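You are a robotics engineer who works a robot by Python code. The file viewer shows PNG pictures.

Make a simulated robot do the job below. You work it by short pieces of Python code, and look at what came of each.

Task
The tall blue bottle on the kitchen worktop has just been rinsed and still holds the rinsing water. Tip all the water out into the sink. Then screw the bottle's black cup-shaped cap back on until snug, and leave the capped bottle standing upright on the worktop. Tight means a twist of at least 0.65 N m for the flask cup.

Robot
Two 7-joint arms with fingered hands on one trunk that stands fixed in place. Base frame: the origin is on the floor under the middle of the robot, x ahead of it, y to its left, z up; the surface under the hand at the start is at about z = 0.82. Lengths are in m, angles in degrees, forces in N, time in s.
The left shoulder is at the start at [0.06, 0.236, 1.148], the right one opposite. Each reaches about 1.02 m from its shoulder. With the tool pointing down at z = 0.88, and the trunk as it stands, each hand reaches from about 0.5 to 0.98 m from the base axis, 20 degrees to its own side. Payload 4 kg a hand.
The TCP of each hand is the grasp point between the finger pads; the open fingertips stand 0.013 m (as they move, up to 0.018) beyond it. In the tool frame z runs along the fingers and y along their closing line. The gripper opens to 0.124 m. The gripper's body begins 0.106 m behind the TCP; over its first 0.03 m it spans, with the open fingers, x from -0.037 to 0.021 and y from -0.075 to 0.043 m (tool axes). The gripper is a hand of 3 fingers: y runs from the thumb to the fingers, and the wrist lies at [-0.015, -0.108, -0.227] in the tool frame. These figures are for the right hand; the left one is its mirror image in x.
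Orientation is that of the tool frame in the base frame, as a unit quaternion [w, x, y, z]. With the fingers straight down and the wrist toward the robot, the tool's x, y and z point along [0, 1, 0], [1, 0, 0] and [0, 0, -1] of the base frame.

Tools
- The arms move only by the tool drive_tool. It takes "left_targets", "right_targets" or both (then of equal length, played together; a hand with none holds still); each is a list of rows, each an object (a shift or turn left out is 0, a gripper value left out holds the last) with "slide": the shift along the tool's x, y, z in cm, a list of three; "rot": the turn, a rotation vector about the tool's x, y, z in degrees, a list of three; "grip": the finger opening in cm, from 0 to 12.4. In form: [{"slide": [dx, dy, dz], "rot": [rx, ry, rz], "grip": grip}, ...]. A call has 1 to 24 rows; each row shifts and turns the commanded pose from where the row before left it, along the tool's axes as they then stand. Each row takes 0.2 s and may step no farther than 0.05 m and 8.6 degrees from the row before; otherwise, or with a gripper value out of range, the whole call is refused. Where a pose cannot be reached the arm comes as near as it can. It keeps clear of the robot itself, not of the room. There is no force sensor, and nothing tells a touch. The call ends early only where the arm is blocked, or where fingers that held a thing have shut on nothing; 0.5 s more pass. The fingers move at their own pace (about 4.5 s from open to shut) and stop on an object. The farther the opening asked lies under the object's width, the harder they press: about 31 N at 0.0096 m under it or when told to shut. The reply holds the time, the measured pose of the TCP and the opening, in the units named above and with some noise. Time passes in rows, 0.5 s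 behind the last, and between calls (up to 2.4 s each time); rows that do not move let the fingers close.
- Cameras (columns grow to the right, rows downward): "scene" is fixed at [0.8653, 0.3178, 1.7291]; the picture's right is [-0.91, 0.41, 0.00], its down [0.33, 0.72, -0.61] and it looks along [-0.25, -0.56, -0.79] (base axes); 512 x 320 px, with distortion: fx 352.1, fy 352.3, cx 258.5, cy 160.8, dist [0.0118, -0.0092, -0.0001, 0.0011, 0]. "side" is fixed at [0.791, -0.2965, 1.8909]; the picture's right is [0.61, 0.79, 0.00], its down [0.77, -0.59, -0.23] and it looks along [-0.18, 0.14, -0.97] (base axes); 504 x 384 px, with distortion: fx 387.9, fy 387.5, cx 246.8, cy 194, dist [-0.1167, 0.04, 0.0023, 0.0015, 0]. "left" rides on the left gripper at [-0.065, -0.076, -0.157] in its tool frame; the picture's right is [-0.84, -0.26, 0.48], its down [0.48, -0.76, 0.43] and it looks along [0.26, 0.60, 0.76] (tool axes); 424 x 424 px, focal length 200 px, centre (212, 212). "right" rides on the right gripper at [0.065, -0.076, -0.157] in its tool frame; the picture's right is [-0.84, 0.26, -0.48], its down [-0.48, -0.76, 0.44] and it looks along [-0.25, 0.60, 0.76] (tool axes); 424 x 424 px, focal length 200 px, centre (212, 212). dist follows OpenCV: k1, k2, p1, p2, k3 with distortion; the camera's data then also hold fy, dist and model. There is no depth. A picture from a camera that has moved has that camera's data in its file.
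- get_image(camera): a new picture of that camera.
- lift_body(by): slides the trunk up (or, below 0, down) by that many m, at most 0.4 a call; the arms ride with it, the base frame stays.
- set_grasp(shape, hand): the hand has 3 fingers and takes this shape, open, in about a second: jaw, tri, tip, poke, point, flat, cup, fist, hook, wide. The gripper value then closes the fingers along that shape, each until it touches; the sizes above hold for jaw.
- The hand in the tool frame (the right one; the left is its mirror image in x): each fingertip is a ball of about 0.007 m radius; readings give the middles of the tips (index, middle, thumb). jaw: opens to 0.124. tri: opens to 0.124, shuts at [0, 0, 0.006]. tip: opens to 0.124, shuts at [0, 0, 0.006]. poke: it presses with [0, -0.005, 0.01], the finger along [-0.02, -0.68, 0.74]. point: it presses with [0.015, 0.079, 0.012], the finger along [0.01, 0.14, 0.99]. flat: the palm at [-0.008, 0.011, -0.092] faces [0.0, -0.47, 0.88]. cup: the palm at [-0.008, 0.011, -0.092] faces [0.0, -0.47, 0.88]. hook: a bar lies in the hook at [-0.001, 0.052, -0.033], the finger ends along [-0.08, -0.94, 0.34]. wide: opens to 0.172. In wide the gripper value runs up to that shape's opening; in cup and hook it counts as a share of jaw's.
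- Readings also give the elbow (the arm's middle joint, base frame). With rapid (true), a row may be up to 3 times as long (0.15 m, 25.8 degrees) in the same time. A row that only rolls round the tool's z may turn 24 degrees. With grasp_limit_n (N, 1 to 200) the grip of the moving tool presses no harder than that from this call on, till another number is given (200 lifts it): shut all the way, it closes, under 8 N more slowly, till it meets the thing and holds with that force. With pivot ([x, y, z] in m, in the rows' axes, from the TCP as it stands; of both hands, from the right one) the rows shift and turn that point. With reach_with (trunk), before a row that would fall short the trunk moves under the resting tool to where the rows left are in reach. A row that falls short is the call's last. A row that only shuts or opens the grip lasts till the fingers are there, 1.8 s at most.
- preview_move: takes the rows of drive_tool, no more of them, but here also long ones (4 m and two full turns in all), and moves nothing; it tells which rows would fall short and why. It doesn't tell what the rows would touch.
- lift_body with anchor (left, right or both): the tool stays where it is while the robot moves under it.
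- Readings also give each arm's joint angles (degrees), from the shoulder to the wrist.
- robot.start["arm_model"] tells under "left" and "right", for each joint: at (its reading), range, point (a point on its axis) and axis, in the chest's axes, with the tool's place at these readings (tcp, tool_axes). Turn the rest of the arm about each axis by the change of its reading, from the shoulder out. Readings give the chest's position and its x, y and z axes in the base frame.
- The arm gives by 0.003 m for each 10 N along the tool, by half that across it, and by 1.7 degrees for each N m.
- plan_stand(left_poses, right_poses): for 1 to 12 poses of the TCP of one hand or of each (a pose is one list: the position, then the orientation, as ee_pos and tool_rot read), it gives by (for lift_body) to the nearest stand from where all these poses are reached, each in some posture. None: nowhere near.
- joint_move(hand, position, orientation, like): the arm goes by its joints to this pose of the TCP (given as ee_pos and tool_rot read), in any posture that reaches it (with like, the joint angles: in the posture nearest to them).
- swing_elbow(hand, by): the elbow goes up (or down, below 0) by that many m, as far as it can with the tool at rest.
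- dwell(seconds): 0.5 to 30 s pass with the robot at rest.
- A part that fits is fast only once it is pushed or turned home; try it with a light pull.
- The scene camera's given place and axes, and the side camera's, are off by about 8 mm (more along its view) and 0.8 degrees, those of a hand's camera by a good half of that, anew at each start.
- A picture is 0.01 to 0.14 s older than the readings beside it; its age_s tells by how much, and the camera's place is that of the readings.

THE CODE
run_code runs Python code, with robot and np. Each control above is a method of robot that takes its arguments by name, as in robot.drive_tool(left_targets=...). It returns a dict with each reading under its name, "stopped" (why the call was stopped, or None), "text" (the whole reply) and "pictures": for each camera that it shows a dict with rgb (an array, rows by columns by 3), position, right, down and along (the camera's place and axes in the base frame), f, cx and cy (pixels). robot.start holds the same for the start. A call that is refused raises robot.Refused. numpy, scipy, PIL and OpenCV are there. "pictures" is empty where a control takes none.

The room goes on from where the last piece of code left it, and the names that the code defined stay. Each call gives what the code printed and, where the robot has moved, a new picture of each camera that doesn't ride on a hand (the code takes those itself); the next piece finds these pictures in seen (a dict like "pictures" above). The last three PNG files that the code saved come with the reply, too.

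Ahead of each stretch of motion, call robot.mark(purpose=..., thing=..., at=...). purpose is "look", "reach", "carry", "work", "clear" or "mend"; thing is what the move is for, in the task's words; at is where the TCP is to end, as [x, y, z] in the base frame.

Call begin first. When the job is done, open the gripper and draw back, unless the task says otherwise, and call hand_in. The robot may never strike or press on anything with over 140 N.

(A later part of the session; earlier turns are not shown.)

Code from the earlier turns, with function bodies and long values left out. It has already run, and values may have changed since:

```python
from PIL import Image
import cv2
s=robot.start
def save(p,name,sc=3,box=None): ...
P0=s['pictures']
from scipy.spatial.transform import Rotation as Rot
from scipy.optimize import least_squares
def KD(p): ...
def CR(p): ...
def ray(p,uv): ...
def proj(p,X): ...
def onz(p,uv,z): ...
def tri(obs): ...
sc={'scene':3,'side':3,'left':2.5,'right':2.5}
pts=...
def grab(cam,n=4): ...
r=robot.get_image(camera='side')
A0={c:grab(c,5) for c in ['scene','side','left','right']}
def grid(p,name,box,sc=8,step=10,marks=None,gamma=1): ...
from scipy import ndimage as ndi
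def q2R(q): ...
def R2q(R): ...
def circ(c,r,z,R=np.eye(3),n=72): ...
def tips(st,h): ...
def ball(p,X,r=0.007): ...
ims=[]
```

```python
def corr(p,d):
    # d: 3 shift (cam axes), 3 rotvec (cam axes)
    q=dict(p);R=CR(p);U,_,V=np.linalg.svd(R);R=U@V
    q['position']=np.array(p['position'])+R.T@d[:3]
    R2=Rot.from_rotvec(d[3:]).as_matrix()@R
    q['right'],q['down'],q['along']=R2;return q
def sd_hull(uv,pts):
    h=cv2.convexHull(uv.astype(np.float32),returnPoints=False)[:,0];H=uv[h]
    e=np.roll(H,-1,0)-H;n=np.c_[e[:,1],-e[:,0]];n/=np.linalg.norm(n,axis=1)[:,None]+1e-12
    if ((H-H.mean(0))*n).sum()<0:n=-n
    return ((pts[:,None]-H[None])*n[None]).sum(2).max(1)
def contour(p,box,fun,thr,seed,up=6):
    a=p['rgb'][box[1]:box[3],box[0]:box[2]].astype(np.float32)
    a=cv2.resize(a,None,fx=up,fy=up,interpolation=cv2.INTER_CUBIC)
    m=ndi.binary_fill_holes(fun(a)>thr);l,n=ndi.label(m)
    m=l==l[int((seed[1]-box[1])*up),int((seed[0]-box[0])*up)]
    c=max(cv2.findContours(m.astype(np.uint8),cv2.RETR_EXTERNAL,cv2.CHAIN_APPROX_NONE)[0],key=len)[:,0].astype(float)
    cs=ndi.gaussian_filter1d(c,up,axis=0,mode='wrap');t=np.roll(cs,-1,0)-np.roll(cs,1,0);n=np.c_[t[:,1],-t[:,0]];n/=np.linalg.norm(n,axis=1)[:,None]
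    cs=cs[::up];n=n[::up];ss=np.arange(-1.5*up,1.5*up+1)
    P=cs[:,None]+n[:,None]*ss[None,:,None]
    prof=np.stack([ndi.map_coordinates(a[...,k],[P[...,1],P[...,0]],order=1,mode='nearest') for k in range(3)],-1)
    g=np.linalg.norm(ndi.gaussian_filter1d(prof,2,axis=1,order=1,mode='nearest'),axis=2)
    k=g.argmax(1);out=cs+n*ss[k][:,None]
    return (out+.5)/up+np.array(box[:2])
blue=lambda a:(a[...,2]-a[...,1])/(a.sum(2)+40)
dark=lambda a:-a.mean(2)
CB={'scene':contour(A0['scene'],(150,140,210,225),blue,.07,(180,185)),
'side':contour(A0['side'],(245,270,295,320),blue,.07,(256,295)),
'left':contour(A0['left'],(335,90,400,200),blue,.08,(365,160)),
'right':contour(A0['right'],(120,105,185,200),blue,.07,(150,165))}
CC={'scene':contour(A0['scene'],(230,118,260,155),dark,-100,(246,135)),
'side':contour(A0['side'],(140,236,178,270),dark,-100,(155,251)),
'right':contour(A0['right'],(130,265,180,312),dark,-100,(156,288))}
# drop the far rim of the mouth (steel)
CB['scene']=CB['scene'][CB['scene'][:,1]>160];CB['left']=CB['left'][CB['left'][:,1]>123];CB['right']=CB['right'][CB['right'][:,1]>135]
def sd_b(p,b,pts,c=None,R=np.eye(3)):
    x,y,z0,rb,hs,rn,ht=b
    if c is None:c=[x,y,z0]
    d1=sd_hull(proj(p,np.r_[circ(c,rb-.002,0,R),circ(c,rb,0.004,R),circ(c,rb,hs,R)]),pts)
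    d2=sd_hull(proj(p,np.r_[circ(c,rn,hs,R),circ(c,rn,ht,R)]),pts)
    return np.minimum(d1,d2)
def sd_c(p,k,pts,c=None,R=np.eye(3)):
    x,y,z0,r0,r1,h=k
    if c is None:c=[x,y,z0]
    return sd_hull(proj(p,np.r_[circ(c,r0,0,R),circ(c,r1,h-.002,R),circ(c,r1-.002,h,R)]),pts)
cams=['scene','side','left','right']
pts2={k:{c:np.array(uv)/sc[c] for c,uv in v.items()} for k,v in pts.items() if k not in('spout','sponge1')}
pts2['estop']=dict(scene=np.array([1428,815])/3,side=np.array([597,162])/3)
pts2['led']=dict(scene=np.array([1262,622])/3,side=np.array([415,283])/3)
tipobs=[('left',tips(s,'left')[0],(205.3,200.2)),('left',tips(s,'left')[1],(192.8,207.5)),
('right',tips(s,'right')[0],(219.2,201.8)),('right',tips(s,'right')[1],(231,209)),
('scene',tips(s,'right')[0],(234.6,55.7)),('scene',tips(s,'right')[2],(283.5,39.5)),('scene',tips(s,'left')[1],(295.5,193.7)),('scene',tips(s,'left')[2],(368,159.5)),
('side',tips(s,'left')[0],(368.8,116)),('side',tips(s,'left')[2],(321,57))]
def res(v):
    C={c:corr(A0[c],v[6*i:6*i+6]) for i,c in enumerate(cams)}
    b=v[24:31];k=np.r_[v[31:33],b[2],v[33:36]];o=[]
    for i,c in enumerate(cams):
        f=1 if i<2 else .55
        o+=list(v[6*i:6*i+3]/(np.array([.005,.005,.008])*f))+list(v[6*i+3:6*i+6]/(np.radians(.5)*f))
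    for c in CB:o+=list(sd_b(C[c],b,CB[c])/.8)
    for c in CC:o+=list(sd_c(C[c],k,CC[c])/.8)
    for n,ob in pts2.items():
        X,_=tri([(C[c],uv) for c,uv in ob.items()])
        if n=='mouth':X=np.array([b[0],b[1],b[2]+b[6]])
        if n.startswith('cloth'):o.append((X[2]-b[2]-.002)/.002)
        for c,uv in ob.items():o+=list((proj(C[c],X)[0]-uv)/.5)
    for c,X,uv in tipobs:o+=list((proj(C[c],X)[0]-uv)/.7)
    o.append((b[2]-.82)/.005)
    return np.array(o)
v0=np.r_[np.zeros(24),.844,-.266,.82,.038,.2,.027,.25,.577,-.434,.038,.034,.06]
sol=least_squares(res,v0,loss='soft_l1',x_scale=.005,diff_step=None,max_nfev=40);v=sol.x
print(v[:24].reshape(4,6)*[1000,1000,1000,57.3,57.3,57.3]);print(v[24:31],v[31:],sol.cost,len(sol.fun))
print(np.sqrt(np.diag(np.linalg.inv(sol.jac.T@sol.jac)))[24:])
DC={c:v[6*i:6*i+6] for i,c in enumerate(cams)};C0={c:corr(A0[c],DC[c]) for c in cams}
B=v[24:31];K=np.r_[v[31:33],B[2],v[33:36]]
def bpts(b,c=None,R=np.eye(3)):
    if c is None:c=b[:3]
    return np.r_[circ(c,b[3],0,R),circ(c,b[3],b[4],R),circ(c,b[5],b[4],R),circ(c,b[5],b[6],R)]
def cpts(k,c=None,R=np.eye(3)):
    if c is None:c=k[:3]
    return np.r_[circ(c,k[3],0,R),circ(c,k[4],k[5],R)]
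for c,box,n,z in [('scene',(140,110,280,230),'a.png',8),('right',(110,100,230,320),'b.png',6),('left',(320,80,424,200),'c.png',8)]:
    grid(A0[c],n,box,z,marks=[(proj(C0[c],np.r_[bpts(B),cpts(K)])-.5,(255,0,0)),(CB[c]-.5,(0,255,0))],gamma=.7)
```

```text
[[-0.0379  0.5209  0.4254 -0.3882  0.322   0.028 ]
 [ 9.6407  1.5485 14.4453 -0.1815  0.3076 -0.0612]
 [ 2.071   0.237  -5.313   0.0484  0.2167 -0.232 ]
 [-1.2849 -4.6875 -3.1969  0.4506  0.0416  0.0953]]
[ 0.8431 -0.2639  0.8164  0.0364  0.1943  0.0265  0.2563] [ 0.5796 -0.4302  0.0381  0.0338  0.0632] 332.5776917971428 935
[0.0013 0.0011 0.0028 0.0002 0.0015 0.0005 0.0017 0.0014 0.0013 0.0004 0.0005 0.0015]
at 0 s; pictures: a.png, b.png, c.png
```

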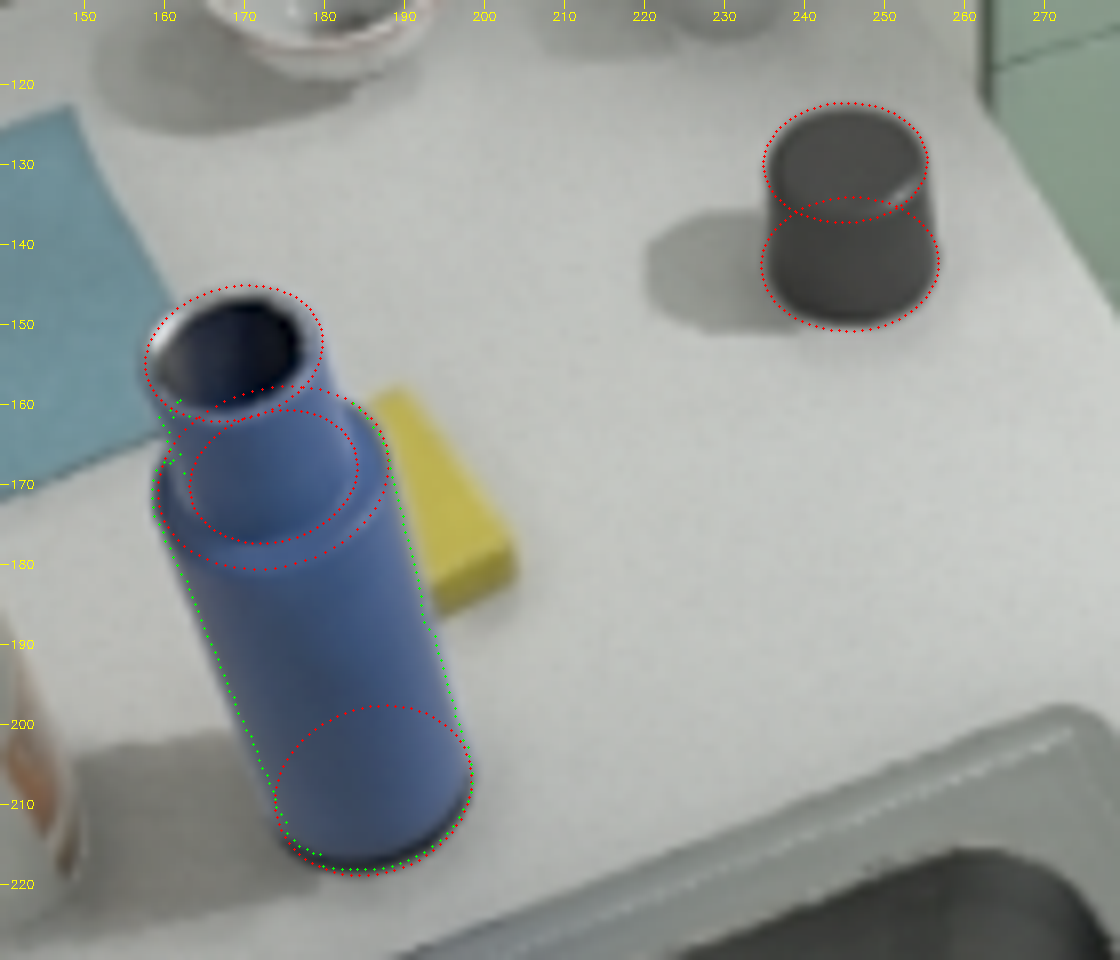

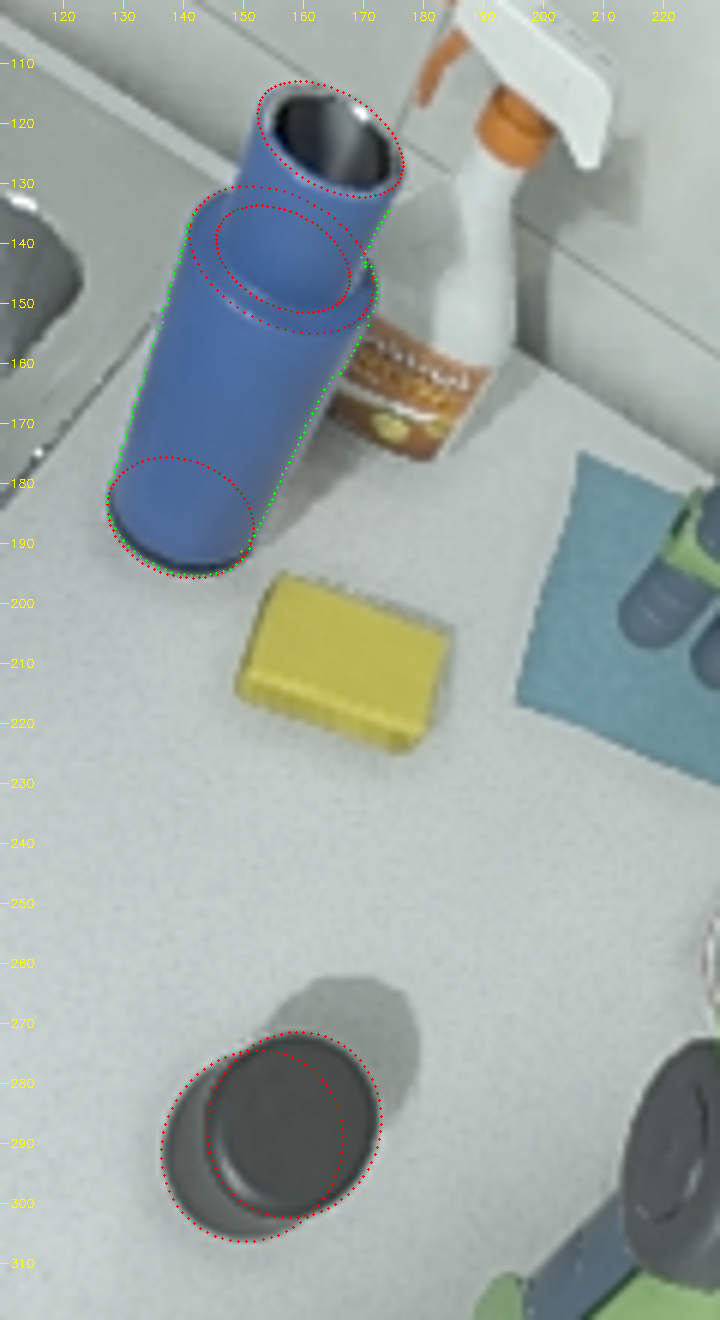

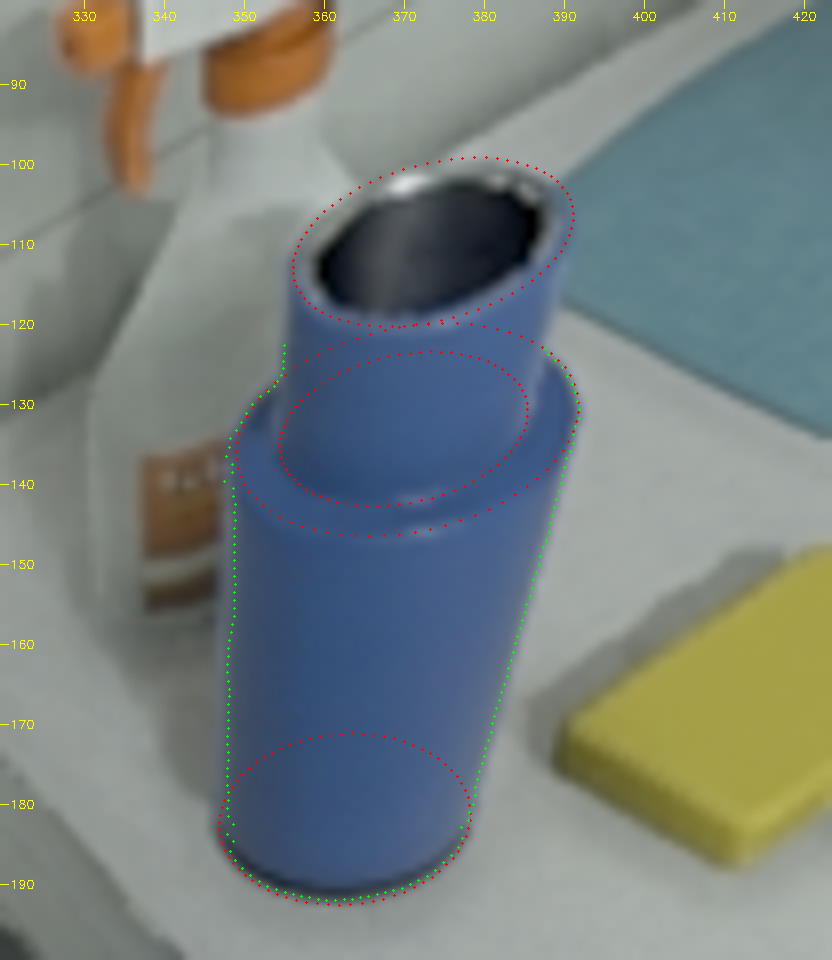

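```python
ZT=.817
def topview(p,z=ZT,x0=.4,x1=1.15,y0=-.8,y1=.5,res_=.001):
    xs=np.arange(x1,x0,-res_);ys=np.arange(y1,y0,-res_)
    X,Y=np.meshgrid(xs,ys,indexing='ij');uv=proj(p,np.c_[X.ravel(),Y.ravel(),np.full(X.size,z)]).reshape(*X.shape,2).astype(np.float32)-.5
    im=cv2.remap(p['rgb'],uv[...,0],uv[...,1],cv2.INTER_CUBIC)
    for x in np.arange(x0,x1,.1): r=int((x1-x)/res_);cv2.line(im,(0,r),(im.shape[1],r),(255,255,0),1);cv2.putText(im,'%.1f'%x,(2,r-2),0,.5,(255,0,0),1)
    for y in np.arange(y0,y1,.1): r=int((y1-y)/res_);cv2.line(im,(r,0),(r,im.shape[0]),(255,255,0),1);cv2.putText(im,'%.1f'%y,(r+2,14),0,.5,(255,0,0),1)
    return im
Image.fromarray(topview(C0['side'])).save('a.png')
print('spout',tri([(C0[c],np.array(uv)/sc[c]) for c,uv in pts['spout'].items()]))
print('tapbase',onz(C0['right'],np.array([174,235])/2.5,ZT),onz(C0['side'],np.array([1205,800])/3,ZT))
print('lever',tri([(C0['right'],np.array([226,145])/2.5),(C0['left'],np.array([600,411])/2.5),(C0['side'],np.array([1226,848])/3)]))
for z in (.82,.87,.92): print('spray',z,[onz(C0['side'],uv,z)[:2] for uv in[(264,350),(270,338),(282,330),(293,328),(299,334),(303,343)]])
AM=s['arm_model']
def fk(h,q,chest=None,full=False):
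    m=AM[h];R=np.eye(3);t=np.zeros(3);P=[];Ax=[]
    for i in range(7):
        a=np.array(m['axis'][i]);a=a/np.linalg.norm(a);p=np.array(m['point'][i])
        P.append(R@p+t);Ax.append(R@a)
        th=np.radians(q[i]-m['at'][i]);Kx=np.array([[0,-a[2],a[1]],[a[2],0,-a[0]],[-a[1],a[0],0]])
        Ri=np.eye(3)+np.sin(th)*Kx+(1-np.cos(th))*Kx@Kx
        t=R@(p-Ri@p)+t;R=R@Ri
    c=np.array(s['chest position'] if chest is None else chest)
    pos=R@np.array(m['tcp'])+t+c;Rt=R@np.array(m['tool_axes']).T
    return (pos,Rt,np.array(P)+c,np.array(Ax)) if full else (pos,Rt)
def ik(h,pos,R,q0,chest=None,w=1e-4,qr=None):
    lo,hi=np.array(AM[h]['range']).T
    qr=q0 if qr is None else qr
    def f(q):
        p,Rt=fk(h,q,chest);return np.r_[p-pos,.3*Rot.from_matrix(Rt@R.T).as_rotvec(),w*np.radians(q-qr)]
    r=least_squares(f,np.clip(q0,lo+1.1,hi-1.1),bounds=(lo+1,hi-1),max_nfev=60);return r.x,np.linalg.norm(r.fun[:6])
print(fk('left',s['left_joint angles'],full=True))
```

```text
spout (array([0.8323, 0.0751, 1.0171]), [array([-0.7, -1.2]), array([ 2.3, -0.3]), array([1.3, 1.1])])
tapbase [1.0218 0.0714 0.817 ] [1.0129 0.0712 0.817 ]
lever (array([1.0191, 0.0076, 0.9725]), [array([-0.9,  0.8]), array([-0., -1.]), array([ 0.2, -0. ])])
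spray 0.82 [array([ 0.9516, -0.3586]), array([ 0.9373, -0.3276]), array([ 0.9404, -0.2903]), array([ 0.9541, -0.2643]), array([ 0.9756, -0.2614]), array([ 0.9998, -0.2674])]
spray 0.87 [array([ 0.9442, -0.3552]), array([ 0.9306, -0.3257]), array([ 0.9336, -0.2901]), array([ 0.9466, -0.2654]), array([ 0.9671, -0.2626]), array([ 0.9902, -0.2683])]
spray 0.92 [array([ 0.9368, -0.3519]), array([ 0.9238, -0.3238]), array([ 0.9267, -0.29  ]), array([ 0.9391, -0.2665]), array([ 0.9586, -0.2639]), array([ 0.9805, -0.2693])]
(array([0.6206, 0.0601, 1.2755]), array([[ 0.0007,  1.    ,  0.0018],
       [ 1.    , -0.0007, -0.0003],
       [-0.0003,  0.0018, -1.    ]]), array([[0.0603, 0.1761, 0.9861],
       [0.06  , 0.2352, 1.1477],
       [0.0915, 0.2535, 1.2613],
       [0.1973, 0.2746, 1.5208],
       [0.3055, 0.2148, 1.5402],
       [0.5126, 0.0753, 1.502 ],
       [0.5549, 0.0753, 1.4462]]), array([[-0.0014,  0.3435,  0.9392],
       [ 0.5683,  0.773 , -0.282 ],
       [-0.2639, -0.1533, -0.9523],
       [ 0.5025,  0.8209, -0.2714],
       [-0.8201,  0.5519,  0.1512],
       [ 0.5585,  0.7142,  0.4218],
       [-0.6032,  0.0006,  0.7976]]))
at 0 s; pictures: a.png
```

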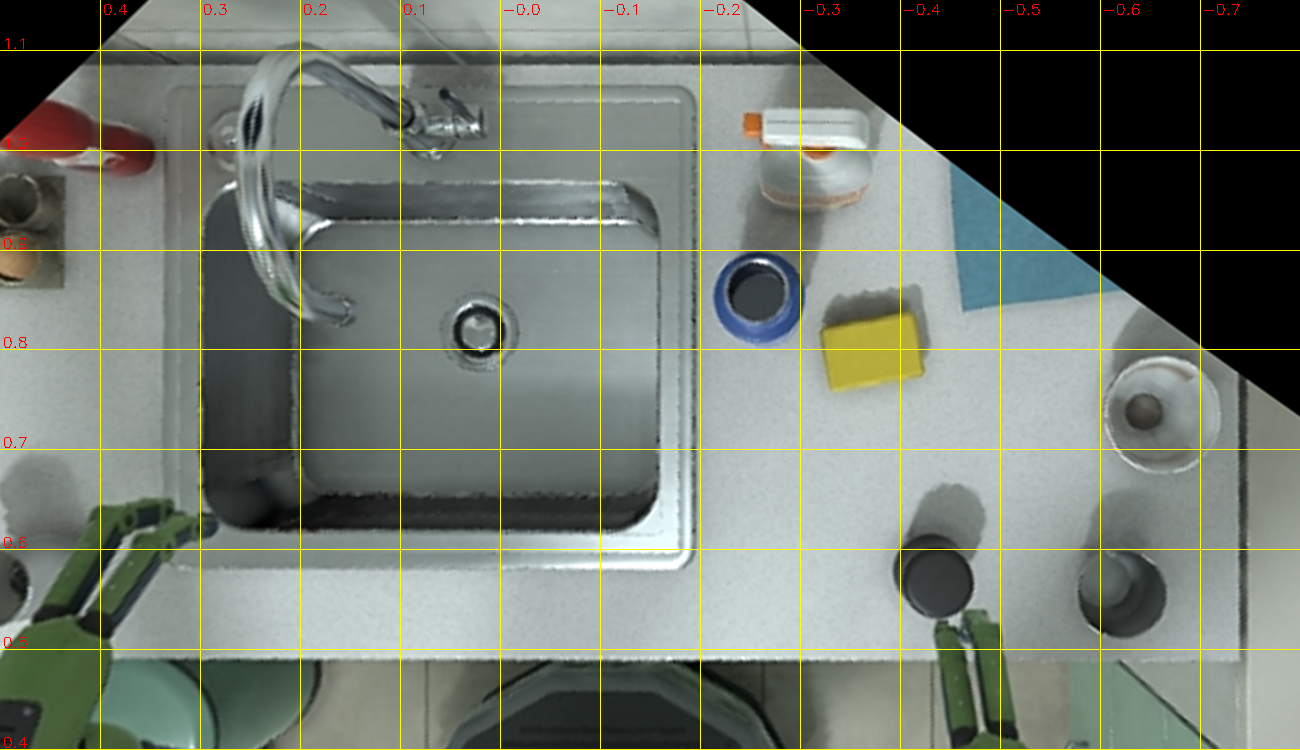

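```python
def Rz(a): return Rot.from_euler('z',a,degrees=True).as_matrix()
def Rax(ax,a): ax=np.array(ax,float);return Rot.from_rotvec(ax/np.linalg.norm(ax)*np.radians(a)).as_matrix()
RD=np.array([[0,1,0],[1,0,0],[0,0,-1.]]).T
def Rside(psi): return Rz(psi)@np.array([[0,0,-1.],[0,1,0],[1,0,0]]).T
def Rdown(yaw): return Rz(yaw)@RD
def rows_from(p0,R0,poses):
    rows=[]
    for ps in poses:
        p,R=ps[0],ps[1]
        row={'slide':[float(x) for x in R0.T@(np.array(p)-p0)*100],'rot':[float(x) for x in np.degrees(Rot.from_matrix(R0.T@R).as_rotvec())]}
        if len(ps)>2 and ps[2] is not None: row['grip']=float(ps[2])
        rows.append(row);p0,R0=np.array(p),R
    return rows
CMD={h:(np.array(s[h+'_ee_pos']),q2R(s[h+'_tool_rot'])) for h in('left','right')}
G=np.array([B[0],B[1],.937])
def pour(t,psi,m):
    R=Rax([np.cos(np.radians(psi+37)),np.sin(np.radians(psi+37)),0],t)@Rside(psi)
    return np.array(m)+R[:,0]*.135,R
way=[(G-Rside(-55)[:,2]*.1,Rside(-55)),(G,Rside(-55)),(G+[0,0,.05],Rside(-55)),pour(20,-35,[.73,-.04,1.10]),pour(60,-25,[.74,0,1.02]),pour(90,-25,[.74,0,.93]),pour(125,-25,[.74,0,.88]),pour(165,-25,[.73,0.01,.86])]
q=np.array(s['left_joint angles'])
for p,R in way:
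    q,e=ik('left',p,R,q);print(p,q.round(0),round(e,4),fk('left',q,full=True)[2][[3,5]].ravel())
print(robot.preview_move(left_targets=rows_from(*CMD['left'],way))['text'])
for xy in[(.62,-.28),(.68,-.28)]:
  for sg in(1,-1):
    q=np.array(s['right_joint angles'])
    for yaw in range(0,200,30):
        q,e=ik('right',np.r_[xy,1.055],Rdown(sg*yaw),q);print(xy,sg*yaw,q.round(0),round(e,4),fk('right',q,full=True)[2][3])
```

```text
[ 0.7857 -0.182   0.937 ] [-15.  81.   9.  83.   0. -67.  62.] 0.0 [ 0.4441  0.1446  1.2104  0.5675 -0.058   0.9219]
[ 0.8431 -0.2639  0.937 ] [-20.  92.  11.  57.   5. -53.  57.] 0.0 [ 0.4292  0.0825  1.1494  0.6248 -0.1399  0.9219]
[ 0.8431 -0.2639  0.987 ] [-21.  86.  12.  62.   8. -53.  55.] 0.0 [ 0.4302  0.0913  1.1913  0.6248 -0.1399  0.9719]
[0.7284 0.0061 0.9731] [-16.  63.  -1. 113.  18. -87.  50.] 0.0 [0.418  0.1864 1.3182 0.4808 0.0501 0.9763]
[0.7157 0.1144 0.9525] [-23.  60. -14. 119.  28. -87.  21.] 0.0 [0.3977 0.1661 1.3497 0.4673 0.1007 0.9887]
[0.7119 0.132  0.93  ] [-31.  64. -22. 118.  31. -84.  -3.] 0.0 [0.3876 0.1184 1.3444 0.4683 0.0956 0.9805]
[0.717  0.1082 0.9574] [-45.  66. -31. 114.  41. -73. -36.] 0.0 [0.3423 0.0424 1.3546 0.48   0.0407 1.0075]
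[0.7227 0.0442 0.9904] [-58.  75. -38. 104.  56. -61. -79.] 0.0 [ 0.2857 -0.0399  1.3294  0.4916 -0.0509  1.018 ]
every row is in reach
left fingertips at the last pose, as now bent (base frame): [[0.776, 0.004, 0.997], [0.775, 0.008, 1.014], [0.67, 0.091, 0.977]]
(0.62, -0.28) 0 [-18.  18. -23. 116. -43.  12.  32.] 0.0 [ 0.2146 -0.3283  1.5047]
(0.62, -0.28) 30 [ 29.  20.  26. 110. -14.  21. -30.] 0.0 [ 0.2174 -0.4224  1.4644]
(0.62, -0.28) 60 [ 43.  30.  44. 100. -10.  41. -63.] 0.0 [ 0.242  -0.4732  1.413 ]
(0.62, -0.28) 90 [ 41.  40.  49.  88. -13.  64. -84.] 0.0 [ 0.2843 -0.4841  1.3665]
(0.62, -0.28) 120 [  35.   48.   50.   76.  -19.   87. -104.] 0.0 [ 0.3305 -0.4666  1.3304]
(0.62, -0.28) 150 [  27.   51.   46.   69.  -26.  104. -127.] 0.0 [ 0.365  -0.4281  1.3203]
(0.62, -0.28) 180 [  21.   53.   44.   68.  -37.  113. -152.] 0.0 [ 0.381  -0.3985  1.3217]
(0.62, -0.28) 0 [-18.  18. -23. 116. -43.  12.  32.] 0.0 [ 0.2146 -0.3283  1.5047]
(0.62, -0.28) -30 [-43.  26. -46. 115. -58.  23.  79.] 0.0 [ 0.225  -0.246   1.5118]
(0.62, -0.28) -60 [-47.  35. -49. 109. -45.  40.  98.] 0.0 [ 0.2483 -0.1918  1.4977]
(0.62, -0.28) -90 [-47.  44. -53.  98. -28.  58. 109.] 0.0 [ 0.282  -0.1458  1.4678]
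(0.62, -0.28) -120 [-43.  53. -57.  86. -11.  77. 121.] 0.0 [ 0.3216 -0.1232  1.4282]
(0.62, -0.28) -150 [-37.  58. -60.  75.   4.  95. 138.] 0.0 [ 0.3584 -0.1298  1.3916]
(0.62, -0.28) -180 [-32.  62. -65.  68.  22. 107. 158.] 0.0 [ 0.3832 -0.1467  1.3653]
(0.68, -0.28) 0 [-12.  25. -17. 105. -34.  16.  23.] 0.0 [ 0.259  -0.325   1.4828]
(0.68, -0.28) 30 [ 23.  27.  23.  98. -16.  25. -29.] 0.0 [ 0.2634 -0.4184  1.4395]
(0.68, -0.28) 60 [ 34.  37.  38.  87. -11.  46. -62.] 0.0 [ 0.2896 -0.4591  1.387 ]
(0.68, -0.28) 90 [ 33.  46.  43.  73. -13.  71. -85.] 0.0 [ 0.3325 -0.4571  1.3389]
(0.68, -0.28) 120 [  26.   55.   44.   58.  -19.   94. -107.] 0.0 [ 0.3783 -0.4231  1.3007]
(0.68, -0.28) 150 [  13.   58.   28.   46.  -20.  111. -137.] 0.0 [ 0.4094 -0.3586  1.298 ]
(0.68, -0.28) 180 [   1.   56.    6.   48.  -20.  114. -171.] 0.0047 [ 0.4129 -0.3009  1.3238]
(0.68, -0.28) 0 [-12.  25. -17. 105. -34.  16.  23.] 0.0 [ 0.259  -0.325   1.4828]
(0.68, -0.28) -30 [-38.  33. -44. 104. -42.  23.  65.] 0.0 [ 0.2686 -0.225   1.4886]
(0.68, -0.28) -60 [-43.  43. -50.  97. -33.  41.  86.] 0.0 [ 0.29   -0.1647  1.4669]
(0.68, -0.28) -90 [-43.  53. -56.  84. -18.  61. 100.] 0.0 [ 0.3238 -0.1224  1.4258]
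(0.68, -0.28) -120 [-37.  61. -58.  70.  -5.  84. 116.] 0.0 [ 0.3648 -0.1207  1.3792]
(0.68, -0.28) -150 [-28.  66. -60.  55.   8. 104. 136.] 0.0 [ 0.4017 -0.1483  1.3357]
(0.68, -0.28) -180 [-16.  62. -40.  46.  10. 114. 171.] 0.001 [ 0.418  -0.2208  1.3249]
at 0 s; pictures: scene, side
```

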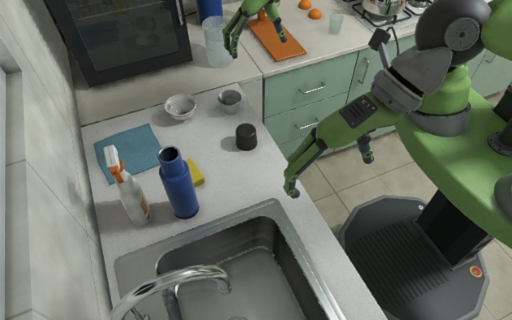

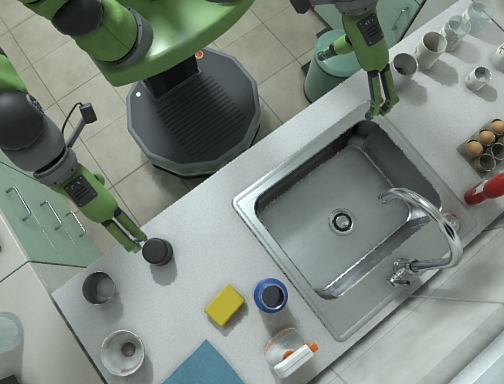

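```python
from scipy.spatial.transform import Slerp
from scipy.special import comb
def ease(t,a=.25):
    # trapezoid speed profile
    t=np.clip(t,0,1);vm=1/(1-a)
    return np.where(t<a,vm*t*t/(2*a),np.where(t>1-a,1-vm*(1-t)**2/(2*a),vm*(t-a/2)))
def bez(P,u):
    P=np.array(P,float);n=len(P)-1;t=np.linspace(0,1,400)
    C=sum(comb(n,i)*((1-t)**(n-i)*t**i)[:,None]*P[i] for i in range(n+1))
    L=np.r_[0,np.cumsum(np.linalg.norm(np.diff(C,axis=0),axis=1))];L/=L[-1]
    return np.array([np.interp(u,L,C[:,k]) for k in range(P.shape[1])]).T
def slerp(R0,R1,u): return R0@Rot.from_rotvec(Rot.from_matrix(R0.T@R1).as_rotvec()*float(u)).as_matrix()
def stats(rows): return len(rows),round(max(np.linalg.norm(r['slide']) for r in rows),2),round(max(np.linalg.norm(r['rot']) for r in rows),2)
ST=s;LOG=[]
def show(r):
    print('t',r['time'],'stopped',r['stopped'],'chest',r['chest position'])
    for h in('left','right'):
        p=np.array(r[h+'_ee_pos']);R=q2R(r[h+'_tool_rot'])
        print(h,p,'err mm',((p-CMD[h][0])*1000).round(1),'rot err',np.degrees(Rot.from_matrix(R@CMD[h][1].T).as_rotvec()).round(2),'open',r[h+'_opening'],r[h+'_joint angles'])
def go(left=None,right=None,quiet=False,**kw):
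    global ST
    a={}
    for h,ps in(('left',left),('right',right)):
        if ps is not None:a[h+'_targets']=rows_from(*CMD[h],ps)
    r=robot.drive_tool(**a,**kw)
    for h,ps in(('left',left),('right',right)):
        if ps is not None:CMD[h]=(np.array(ps[-1][0]),ps[-1][1])
    ST=r;LOG.append(r)
    if not quiet:show(r)
    return r
def prev(left=None,right=None):
    a={h+'_targets':rows_from(*CMD[h],ps) for h,ps in(('left',left),('right',right)) if ps is not None}
    print([stats(x) for x in a.values()]);t=robot.preview_move(**a)['text'];print(t);return t.startswith('every row')
th=np.linspace(0,np.pi,15)
TAP=np.r_[np.c_[.925+.095*np.cos(th),np.full(15,.073),1.06+.1*np.sin(th)],[[.83,.073,1.01],[.83,.073,1.035]]]
HANDL=np.array([[0,.085,0],[0,.085,-.03],[0,.05,-.08],[0,-.075,0],[0,-.05,-.08],[-.065,-.076,-.157],[.015,-.108,-.227],[0,0,-.12]])
RG=Rside(-55);G=np.array([B[0],B[1],.932])-RG[:,2]*.003
p0,R0=CMD['left'];n=20
u=ease(np.arange(1,n+1)/n)
Ps=bez([p0,[.66,-.02,1.08],G-RG[:,2]*.22+[0,0,-.005],G-RG[:,2]*.13,G],u)
path=[(Ps[i],slerp(R0,RG,ease((i+1)/15,.2))) for i in range(n)]
for p,R in path: print(p,(R.T@(np.r_[B[:2],.932]-p)).round(3),round(np.linalg.norm((p+HANDL@R.T)[:,None]-TAP,axis=2).min(),3))
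ok=prev(left=path)
```

```text
[0.6246 0.0579 1.2705] [-0.316  0.215  0.347] 0.205
[0.6266 0.0537 1.2602] [-0.294  0.2    0.36 ] 0.198
[0.63   0.0467 1.2431] [-0.256  0.176  0.377] 0.186
[0.635  0.0368 1.2192] [-0.211  0.149  0.387] 0.17
[0.642  0.0241 1.1886] [-0.166  0.124  0.382] 0.15
[0.6504 0.0096 1.1549] [-0.127  0.101  0.368] 0.131
[ 0.6597 -0.0055  1.1217] [-0.092  0.081  0.348] 0.117
[ 0.6701 -0.0213  1.0892] [-0.063  0.064  0.325] 0.108
[ 0.6816 -0.0382  1.0576] [-0.039  0.048  0.298] 0.101
[ 0.6946 -0.0566  1.0275] [-0.02   0.035  0.269] 0.101
[ 0.7094 -0.0771  0.9997] [-0.006  0.023  0.238] 0.104
[ 0.7262 -0.1002  0.9753] [0.005 0.013 0.205] 0.117
[ 0.7452 -0.1261  0.9558] [0.01  0.005 0.17 ] 0.14
[ 0.7658 -0.1546  0.9426] [0.008 0.001 0.134] 0.164
[ 0.7873 -0.1846  0.9354] [0.003 0.    0.097] 0.186
[ 0.8068 -0.2121  0.9327] [0.001 0.    0.063] 0.208
[ 0.8219 -0.2337  0.9321] [0.    0.    0.037] 0.227
[ 0.8327 -0.2491  0.932 ] [-0.     0.     0.018] 0.241
[ 0.8392 -0.2583  0.932 ] [-0.     0.     0.007] 0.25
[ 0.8413 -0.2614  0.932 ] [ 0.    -0.     0.003] 0.253
[(20, np.float64(3.76), np.float64(7.93))]
every row is in reach
left fingertips at the last pose, as now bent (base frame): [[0.899, -0.224, 0.941], [0.899, -0.224, 0.924], [0.784, -0.301, 0.933]]
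at 0 s; pictures: scene, side
```

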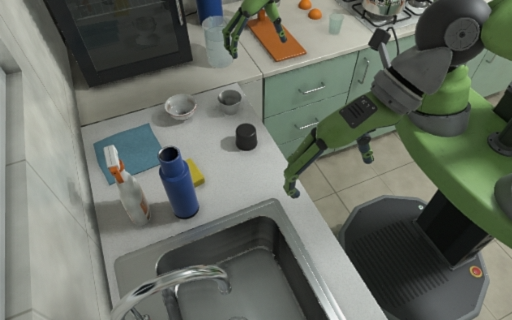

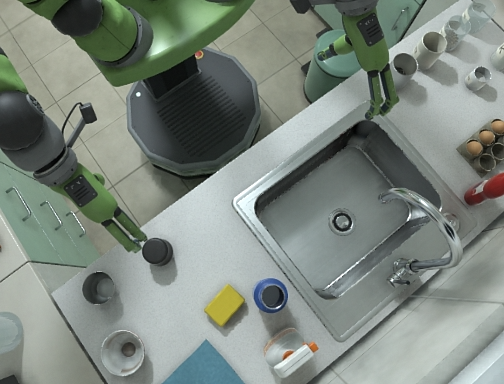

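```python
robot.mark(purpose='reach',thing='tall blue bottle',at=[float(x) for x in G])
path=[(p,R,(10.2 if i>=16 else None)) for i,(p,R) in enumerate(path)]
r=go(left=path);print(r['text'])
A1={c:grab(c,3) for c in cams};C1={c:corr(A1[c],DC[c]) for c in cams};S1=r
grid(A1['left'],'a.png',(0,0,424,424),2,step=50,marks=[(proj(C1['left'],np.r_[bpts(B),circ(B[:3],B[3],.115)])-.5,(255,0,0))])
grid(A1['right'],'b.png',(0,60,260,320),4,step=50,marks=[(ball(C1['right'],X)-.5,(255,0,0)) for X in tips(r,'left')])
```

```text
t 5.8 stopped None chest [0.0022, -0.0028, 1.1479]
left [ 0.8395 -0.2594  0.9348] err mm [-1.8  2.   2.8] rot err [0.29 0.21 0.06] open 0.1025 [-43.7, 95.9, -34.5, 58.8, 29.9, -46.3, 89.5]
right [ 0.5455 -0.3987  1.2068] err mm [-0.3 -2.1 -0.8] rot err [ 0.08 -0.08 -0.  ] open 0.1235 [5.5, -3.7, -4.3, 110.3, -17.8, 34.1, -5.4]
time: 5.8
left_ee_pos: [0.8395, -0.2594, 0.9348]
left_tool_rot: [0.625, 0.327, 0.629, -0.325]
left_opening: 0.1025
left_shape: jaw
left_fingertips: [[-0.008, 0.0584, 0.0051], [0.0091, 0.0586, 0.0048], [0.0001, -0.059, 0.004]]
left_joint angles: [-43.7, 95.9, -34.5, 58.8, 29.9, -46.3, 89.5]
left_elbow: [0.3594, -0.0278, 1.1671]
right_ee_pos: [0.5455, -0.3987, 1.2068]
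right_tool_rot: [-0.001, 0.707, 0.707, 0.0]
right_opening: 0.1235
right_shape: jaw
right_fingertips: [[0.0084, 0.0692, 0.0044], [-0.0085, 0.0687, 0.0052], [-0.0002, -0.0693, 0.0018]]
right_joint angles: [5.5, -3.7, -4.3, 110.3, -17.8, 34.1, -5.4]
right_elbow: [0.0717, -0.3759, 1.522]
left joints allow a turn about the tool's z of: [60.0, -140.0]
trunk travel left (down, up): [-0.511, 0.079]
chest position: [0.0022, -0.0028, 1.1479]
chest axes: [[1.0, 0.0, -0.0019], [0.0, 1.0, 0.0016], [0.0019, -0.0016, 1.0]]
at 6 s; pictures: scene, side, a.png, b.png
```

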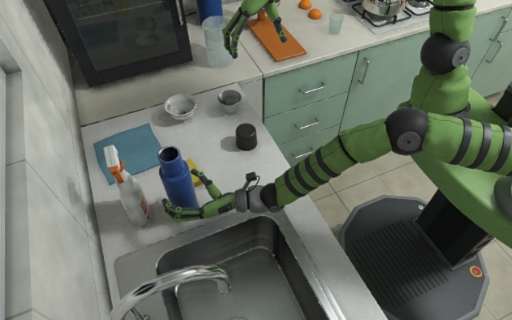

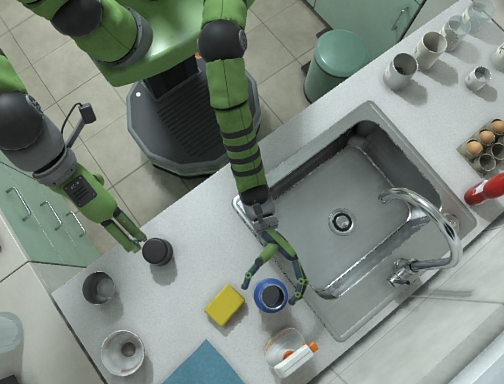

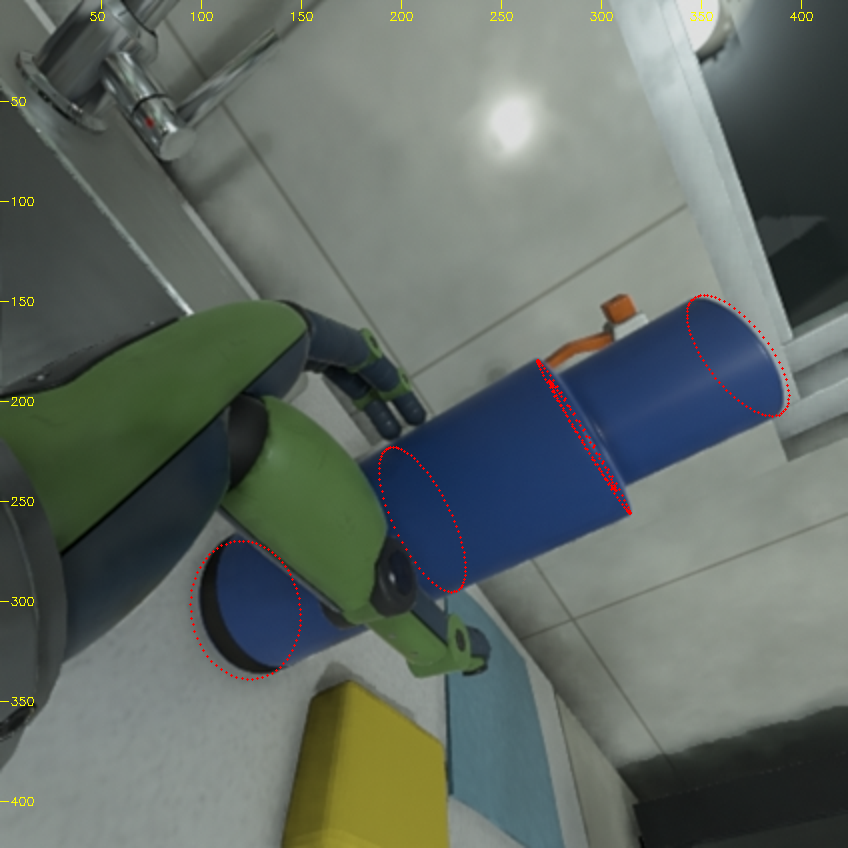

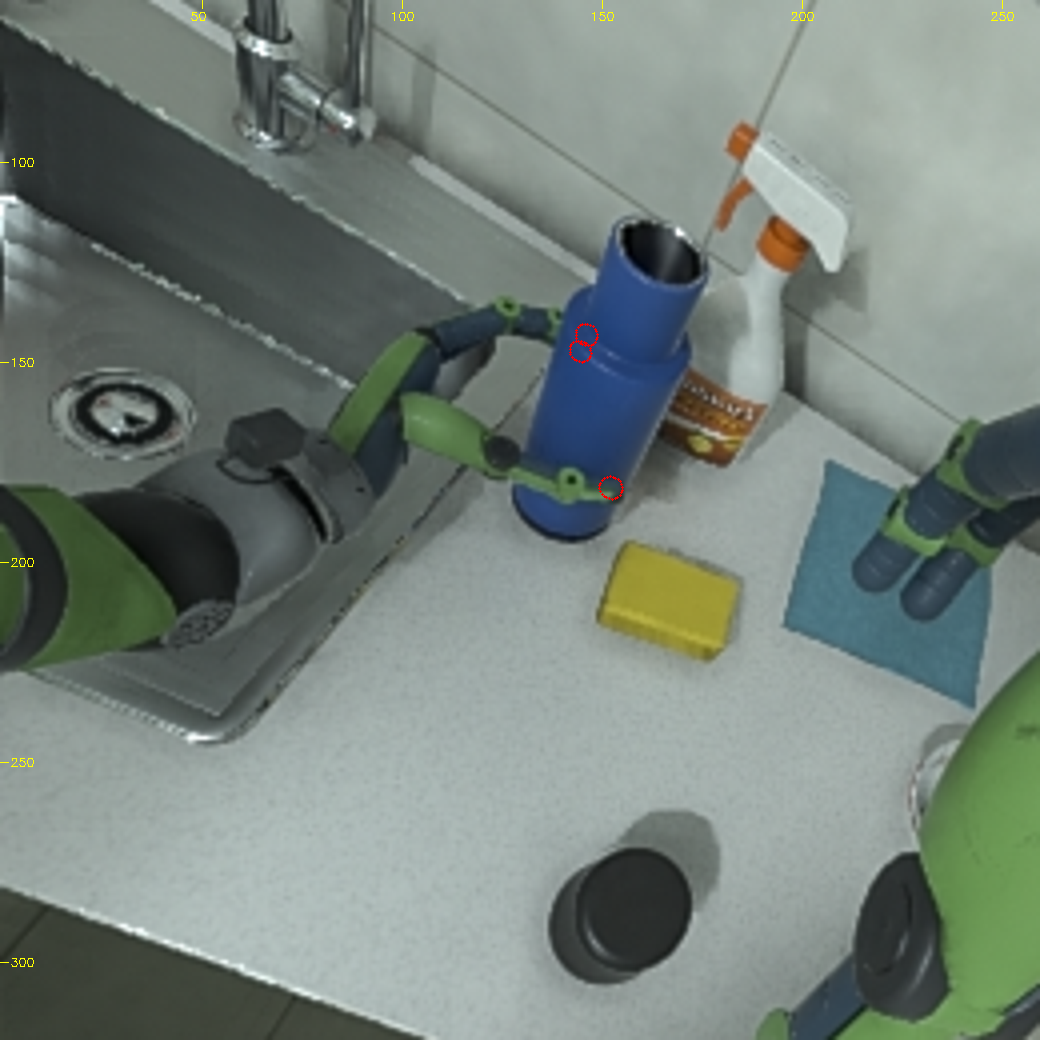

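```python
def edges_near(p,uv,nrm,rng=4,up=4,minstr=4):
    a=p['rgb'].astype(np.float32);ss=np.arange(-rng*up,rng*up+1)/up
    P=uv[:,None]+nrm[:,None]*ss[None,:,None]-.5
    prof=np.stack([ndi.map_coordinates(a[...,k],[P[...,1],P[...,0]],order=3,mode='nearest') for k in range(3)],-1)
    g=np.linalg.norm(ndi.gaussian_filter1d(prof,1.5,axis=1,order=1,mode='nearest'),axis=2)*up
    k=g.argmax(1);ok=(g.max(1)>minstr)&(k>0)&(k<len(ss)-1)
    return uv+nrm*ss[k][:,None],ok
cb=contour(A1['left'],(195,135,405,305),blue,.09,(250,230))
cb=cb[(cb[:,0]>216)&(cb[:,1]<297)]
cb2=contour(A1['left'],(90,255,185,345),lambda a:-a[...,0],-70,(130,310));cb2=cb2[((cb2[:,0]<108)|(cb2[:,1]>319))&(cb2[:,0]<165)&(cb2[:,1]>272)]
CB1=np.r_[cb,cb2]
def sd_b(p,b,pts,c=None,R=np.eye(3)):
    x,y,z0,rb,hs,rn,ht=b
    if c is None:c=[x,y,z0]
    d1=sd_hull(proj(p,np.r_[circ(c,rb-.002,0,R),circ(c,rb,0.004,R),circ(c,rb,hs-.001,R),circ(c,rb-.001,hs,R),circ(c,rn,hs+.004,R)]),pts)
    d2=sd_hull(proj(p,np.r_[circ(c,rn,hs,R),circ(c,rn,ht-.001,R),circ(c,rn-.001,ht,R)]),pts)
    return np.minimum(d1,d2)
def res1(v):
    return np.r_[res(v),sd_b(corr(A1['left'],v[12:18]),v[24:31],CB1)/1.0]
sol=least_squares(res1,v,loss='soft_l1',x_scale=.005,max_nfev=30);v=sol.x
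print(v[:24].reshape(4,6)*[1000,1000,1000,57.3,57.3,57.3]);print(v[24:31],v[31:],sol.cost,len(sol.fun))
DC={c:v[6*i:6*i+6] for i,c in enumerate(cams)};C0={c:corr(A0[c],DC[c]) for c in cams};C1={c:corr(A1[c],DC[c]) for c in cams}
B=v[24:31];K=np.r_[v[31:33],B[2],v[33:36]]
print('bottle base in tool',q2R(S1['left_tool_rot']).T@(B[:3]-S1['left_ee_pos']))
grid(A1['left'],'a.png',(80,130,410,350),4,step=50,marks=[(proj(C1['left'],np.r_[bpts(B)])-.5,(255,0,0)),(CB1-.5,(0,255,0))],gamma=.7)
grid(A1['side'],'b.png',(230,240,320,325),10,gamma=.6,marks=[(ball(C1['side'],X)-.5,(255,0,0)) for X in tips(S1,'left')])
```

```text
[[ 0.7605  2.4171  0.0799 -0.5641  0.4173  0.0362]
 [ 9.6727  1.4229 13.3349 -0.1554  0.2954 -0.0253]
 [ 2.0773  0.0179 -4.7757  0.1164  0.1368  0.0485]
 [-1.4882 -3.5559 -2.8906  0.1682 -0.0556  0.1618]]
[ 0.8437 -0.2639  0.8206  0.0367  0.1905  0.0264  0.2516] [ 0.5808 -0.4301  0.038   0.0335  0.0624] 569.3132603312662 1449
bottle base in tool [0.1142 0.0009 0.0068]
at 6 s; pictures: a.png, b.png
```

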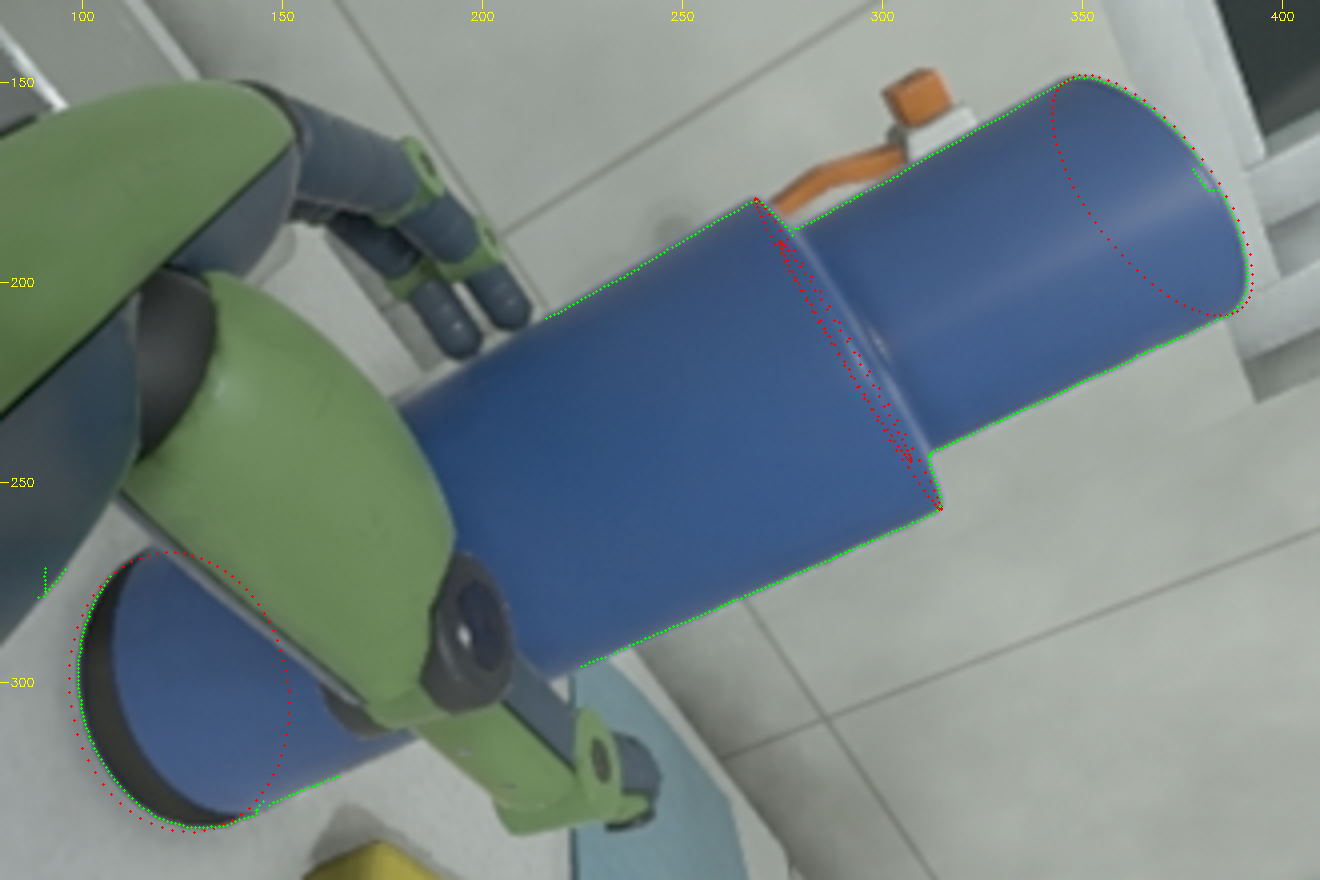

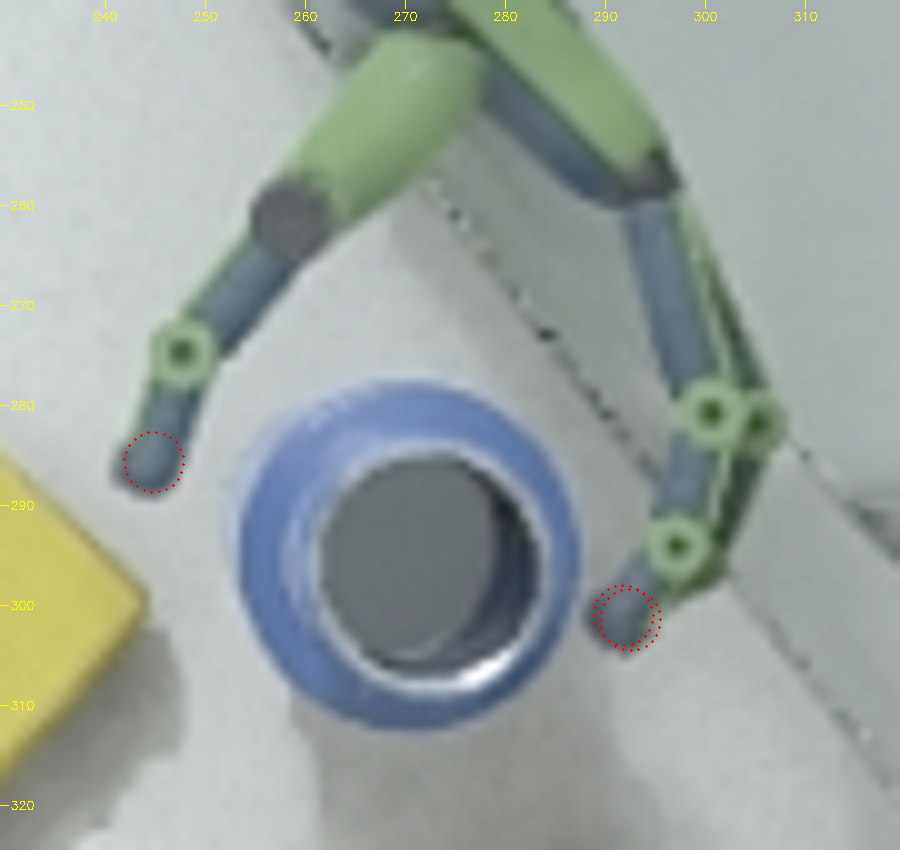

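```python
G2=G+RG[:,2]*.0045+RG[:,1]*.0007
robot.mark(purpose='reach',thing='tall blue bottle',at=[float(x) for x in G2])
r=go(left=[(G2,RG,8.0),(G2,RG,0)]);print(r['left_fingertips'])
A2={c:grab(c,3) for c in cams};C2={c:corr(A2[c],DC[c]) for c in cams};S2=r
grid(A2['left'],'a.png',(80,130,410,350),4,step=50,marks=[(proj(C2['left'],np.r_[bpts(B)])-.5,(255,0,0))],gamma=.7)
grid(A2['side'],'b.png',(230,240,320,325),8,gamma=.6,marks=[(ball(C2['side'],X)-.5,(255,0,0)) for X in tips(S2,'left')])
```

```text
t 7.7 stopped None chest [0.0021, -0.0027, 1.1479]
left [ 0.8419 -0.2637  0.9339] err mm [-2.6  1.   1.9] rot err [0.19 0.36 0.09] open 0.0838 [-43.4, 96.4, -34.5, 57.4, 30.4, -45.6, 88.9]
right [ 0.5455 -0.3986  1.2068] err mm [-0.3 -2.  -0.8] rot err [ 0.08 -0.08 -0.  ] open 0.1235 [5.5, -3.6, -4.3, 110.3, -17.8, 34.1, -5.4]
[[-0.0078, 0.0438, 0.0051], [0.0096, 0.0453, 0.0053], [0.0003, -0.0462, 0.006]]
at 8 s; pictures: scene, side, a.png, b.png
```

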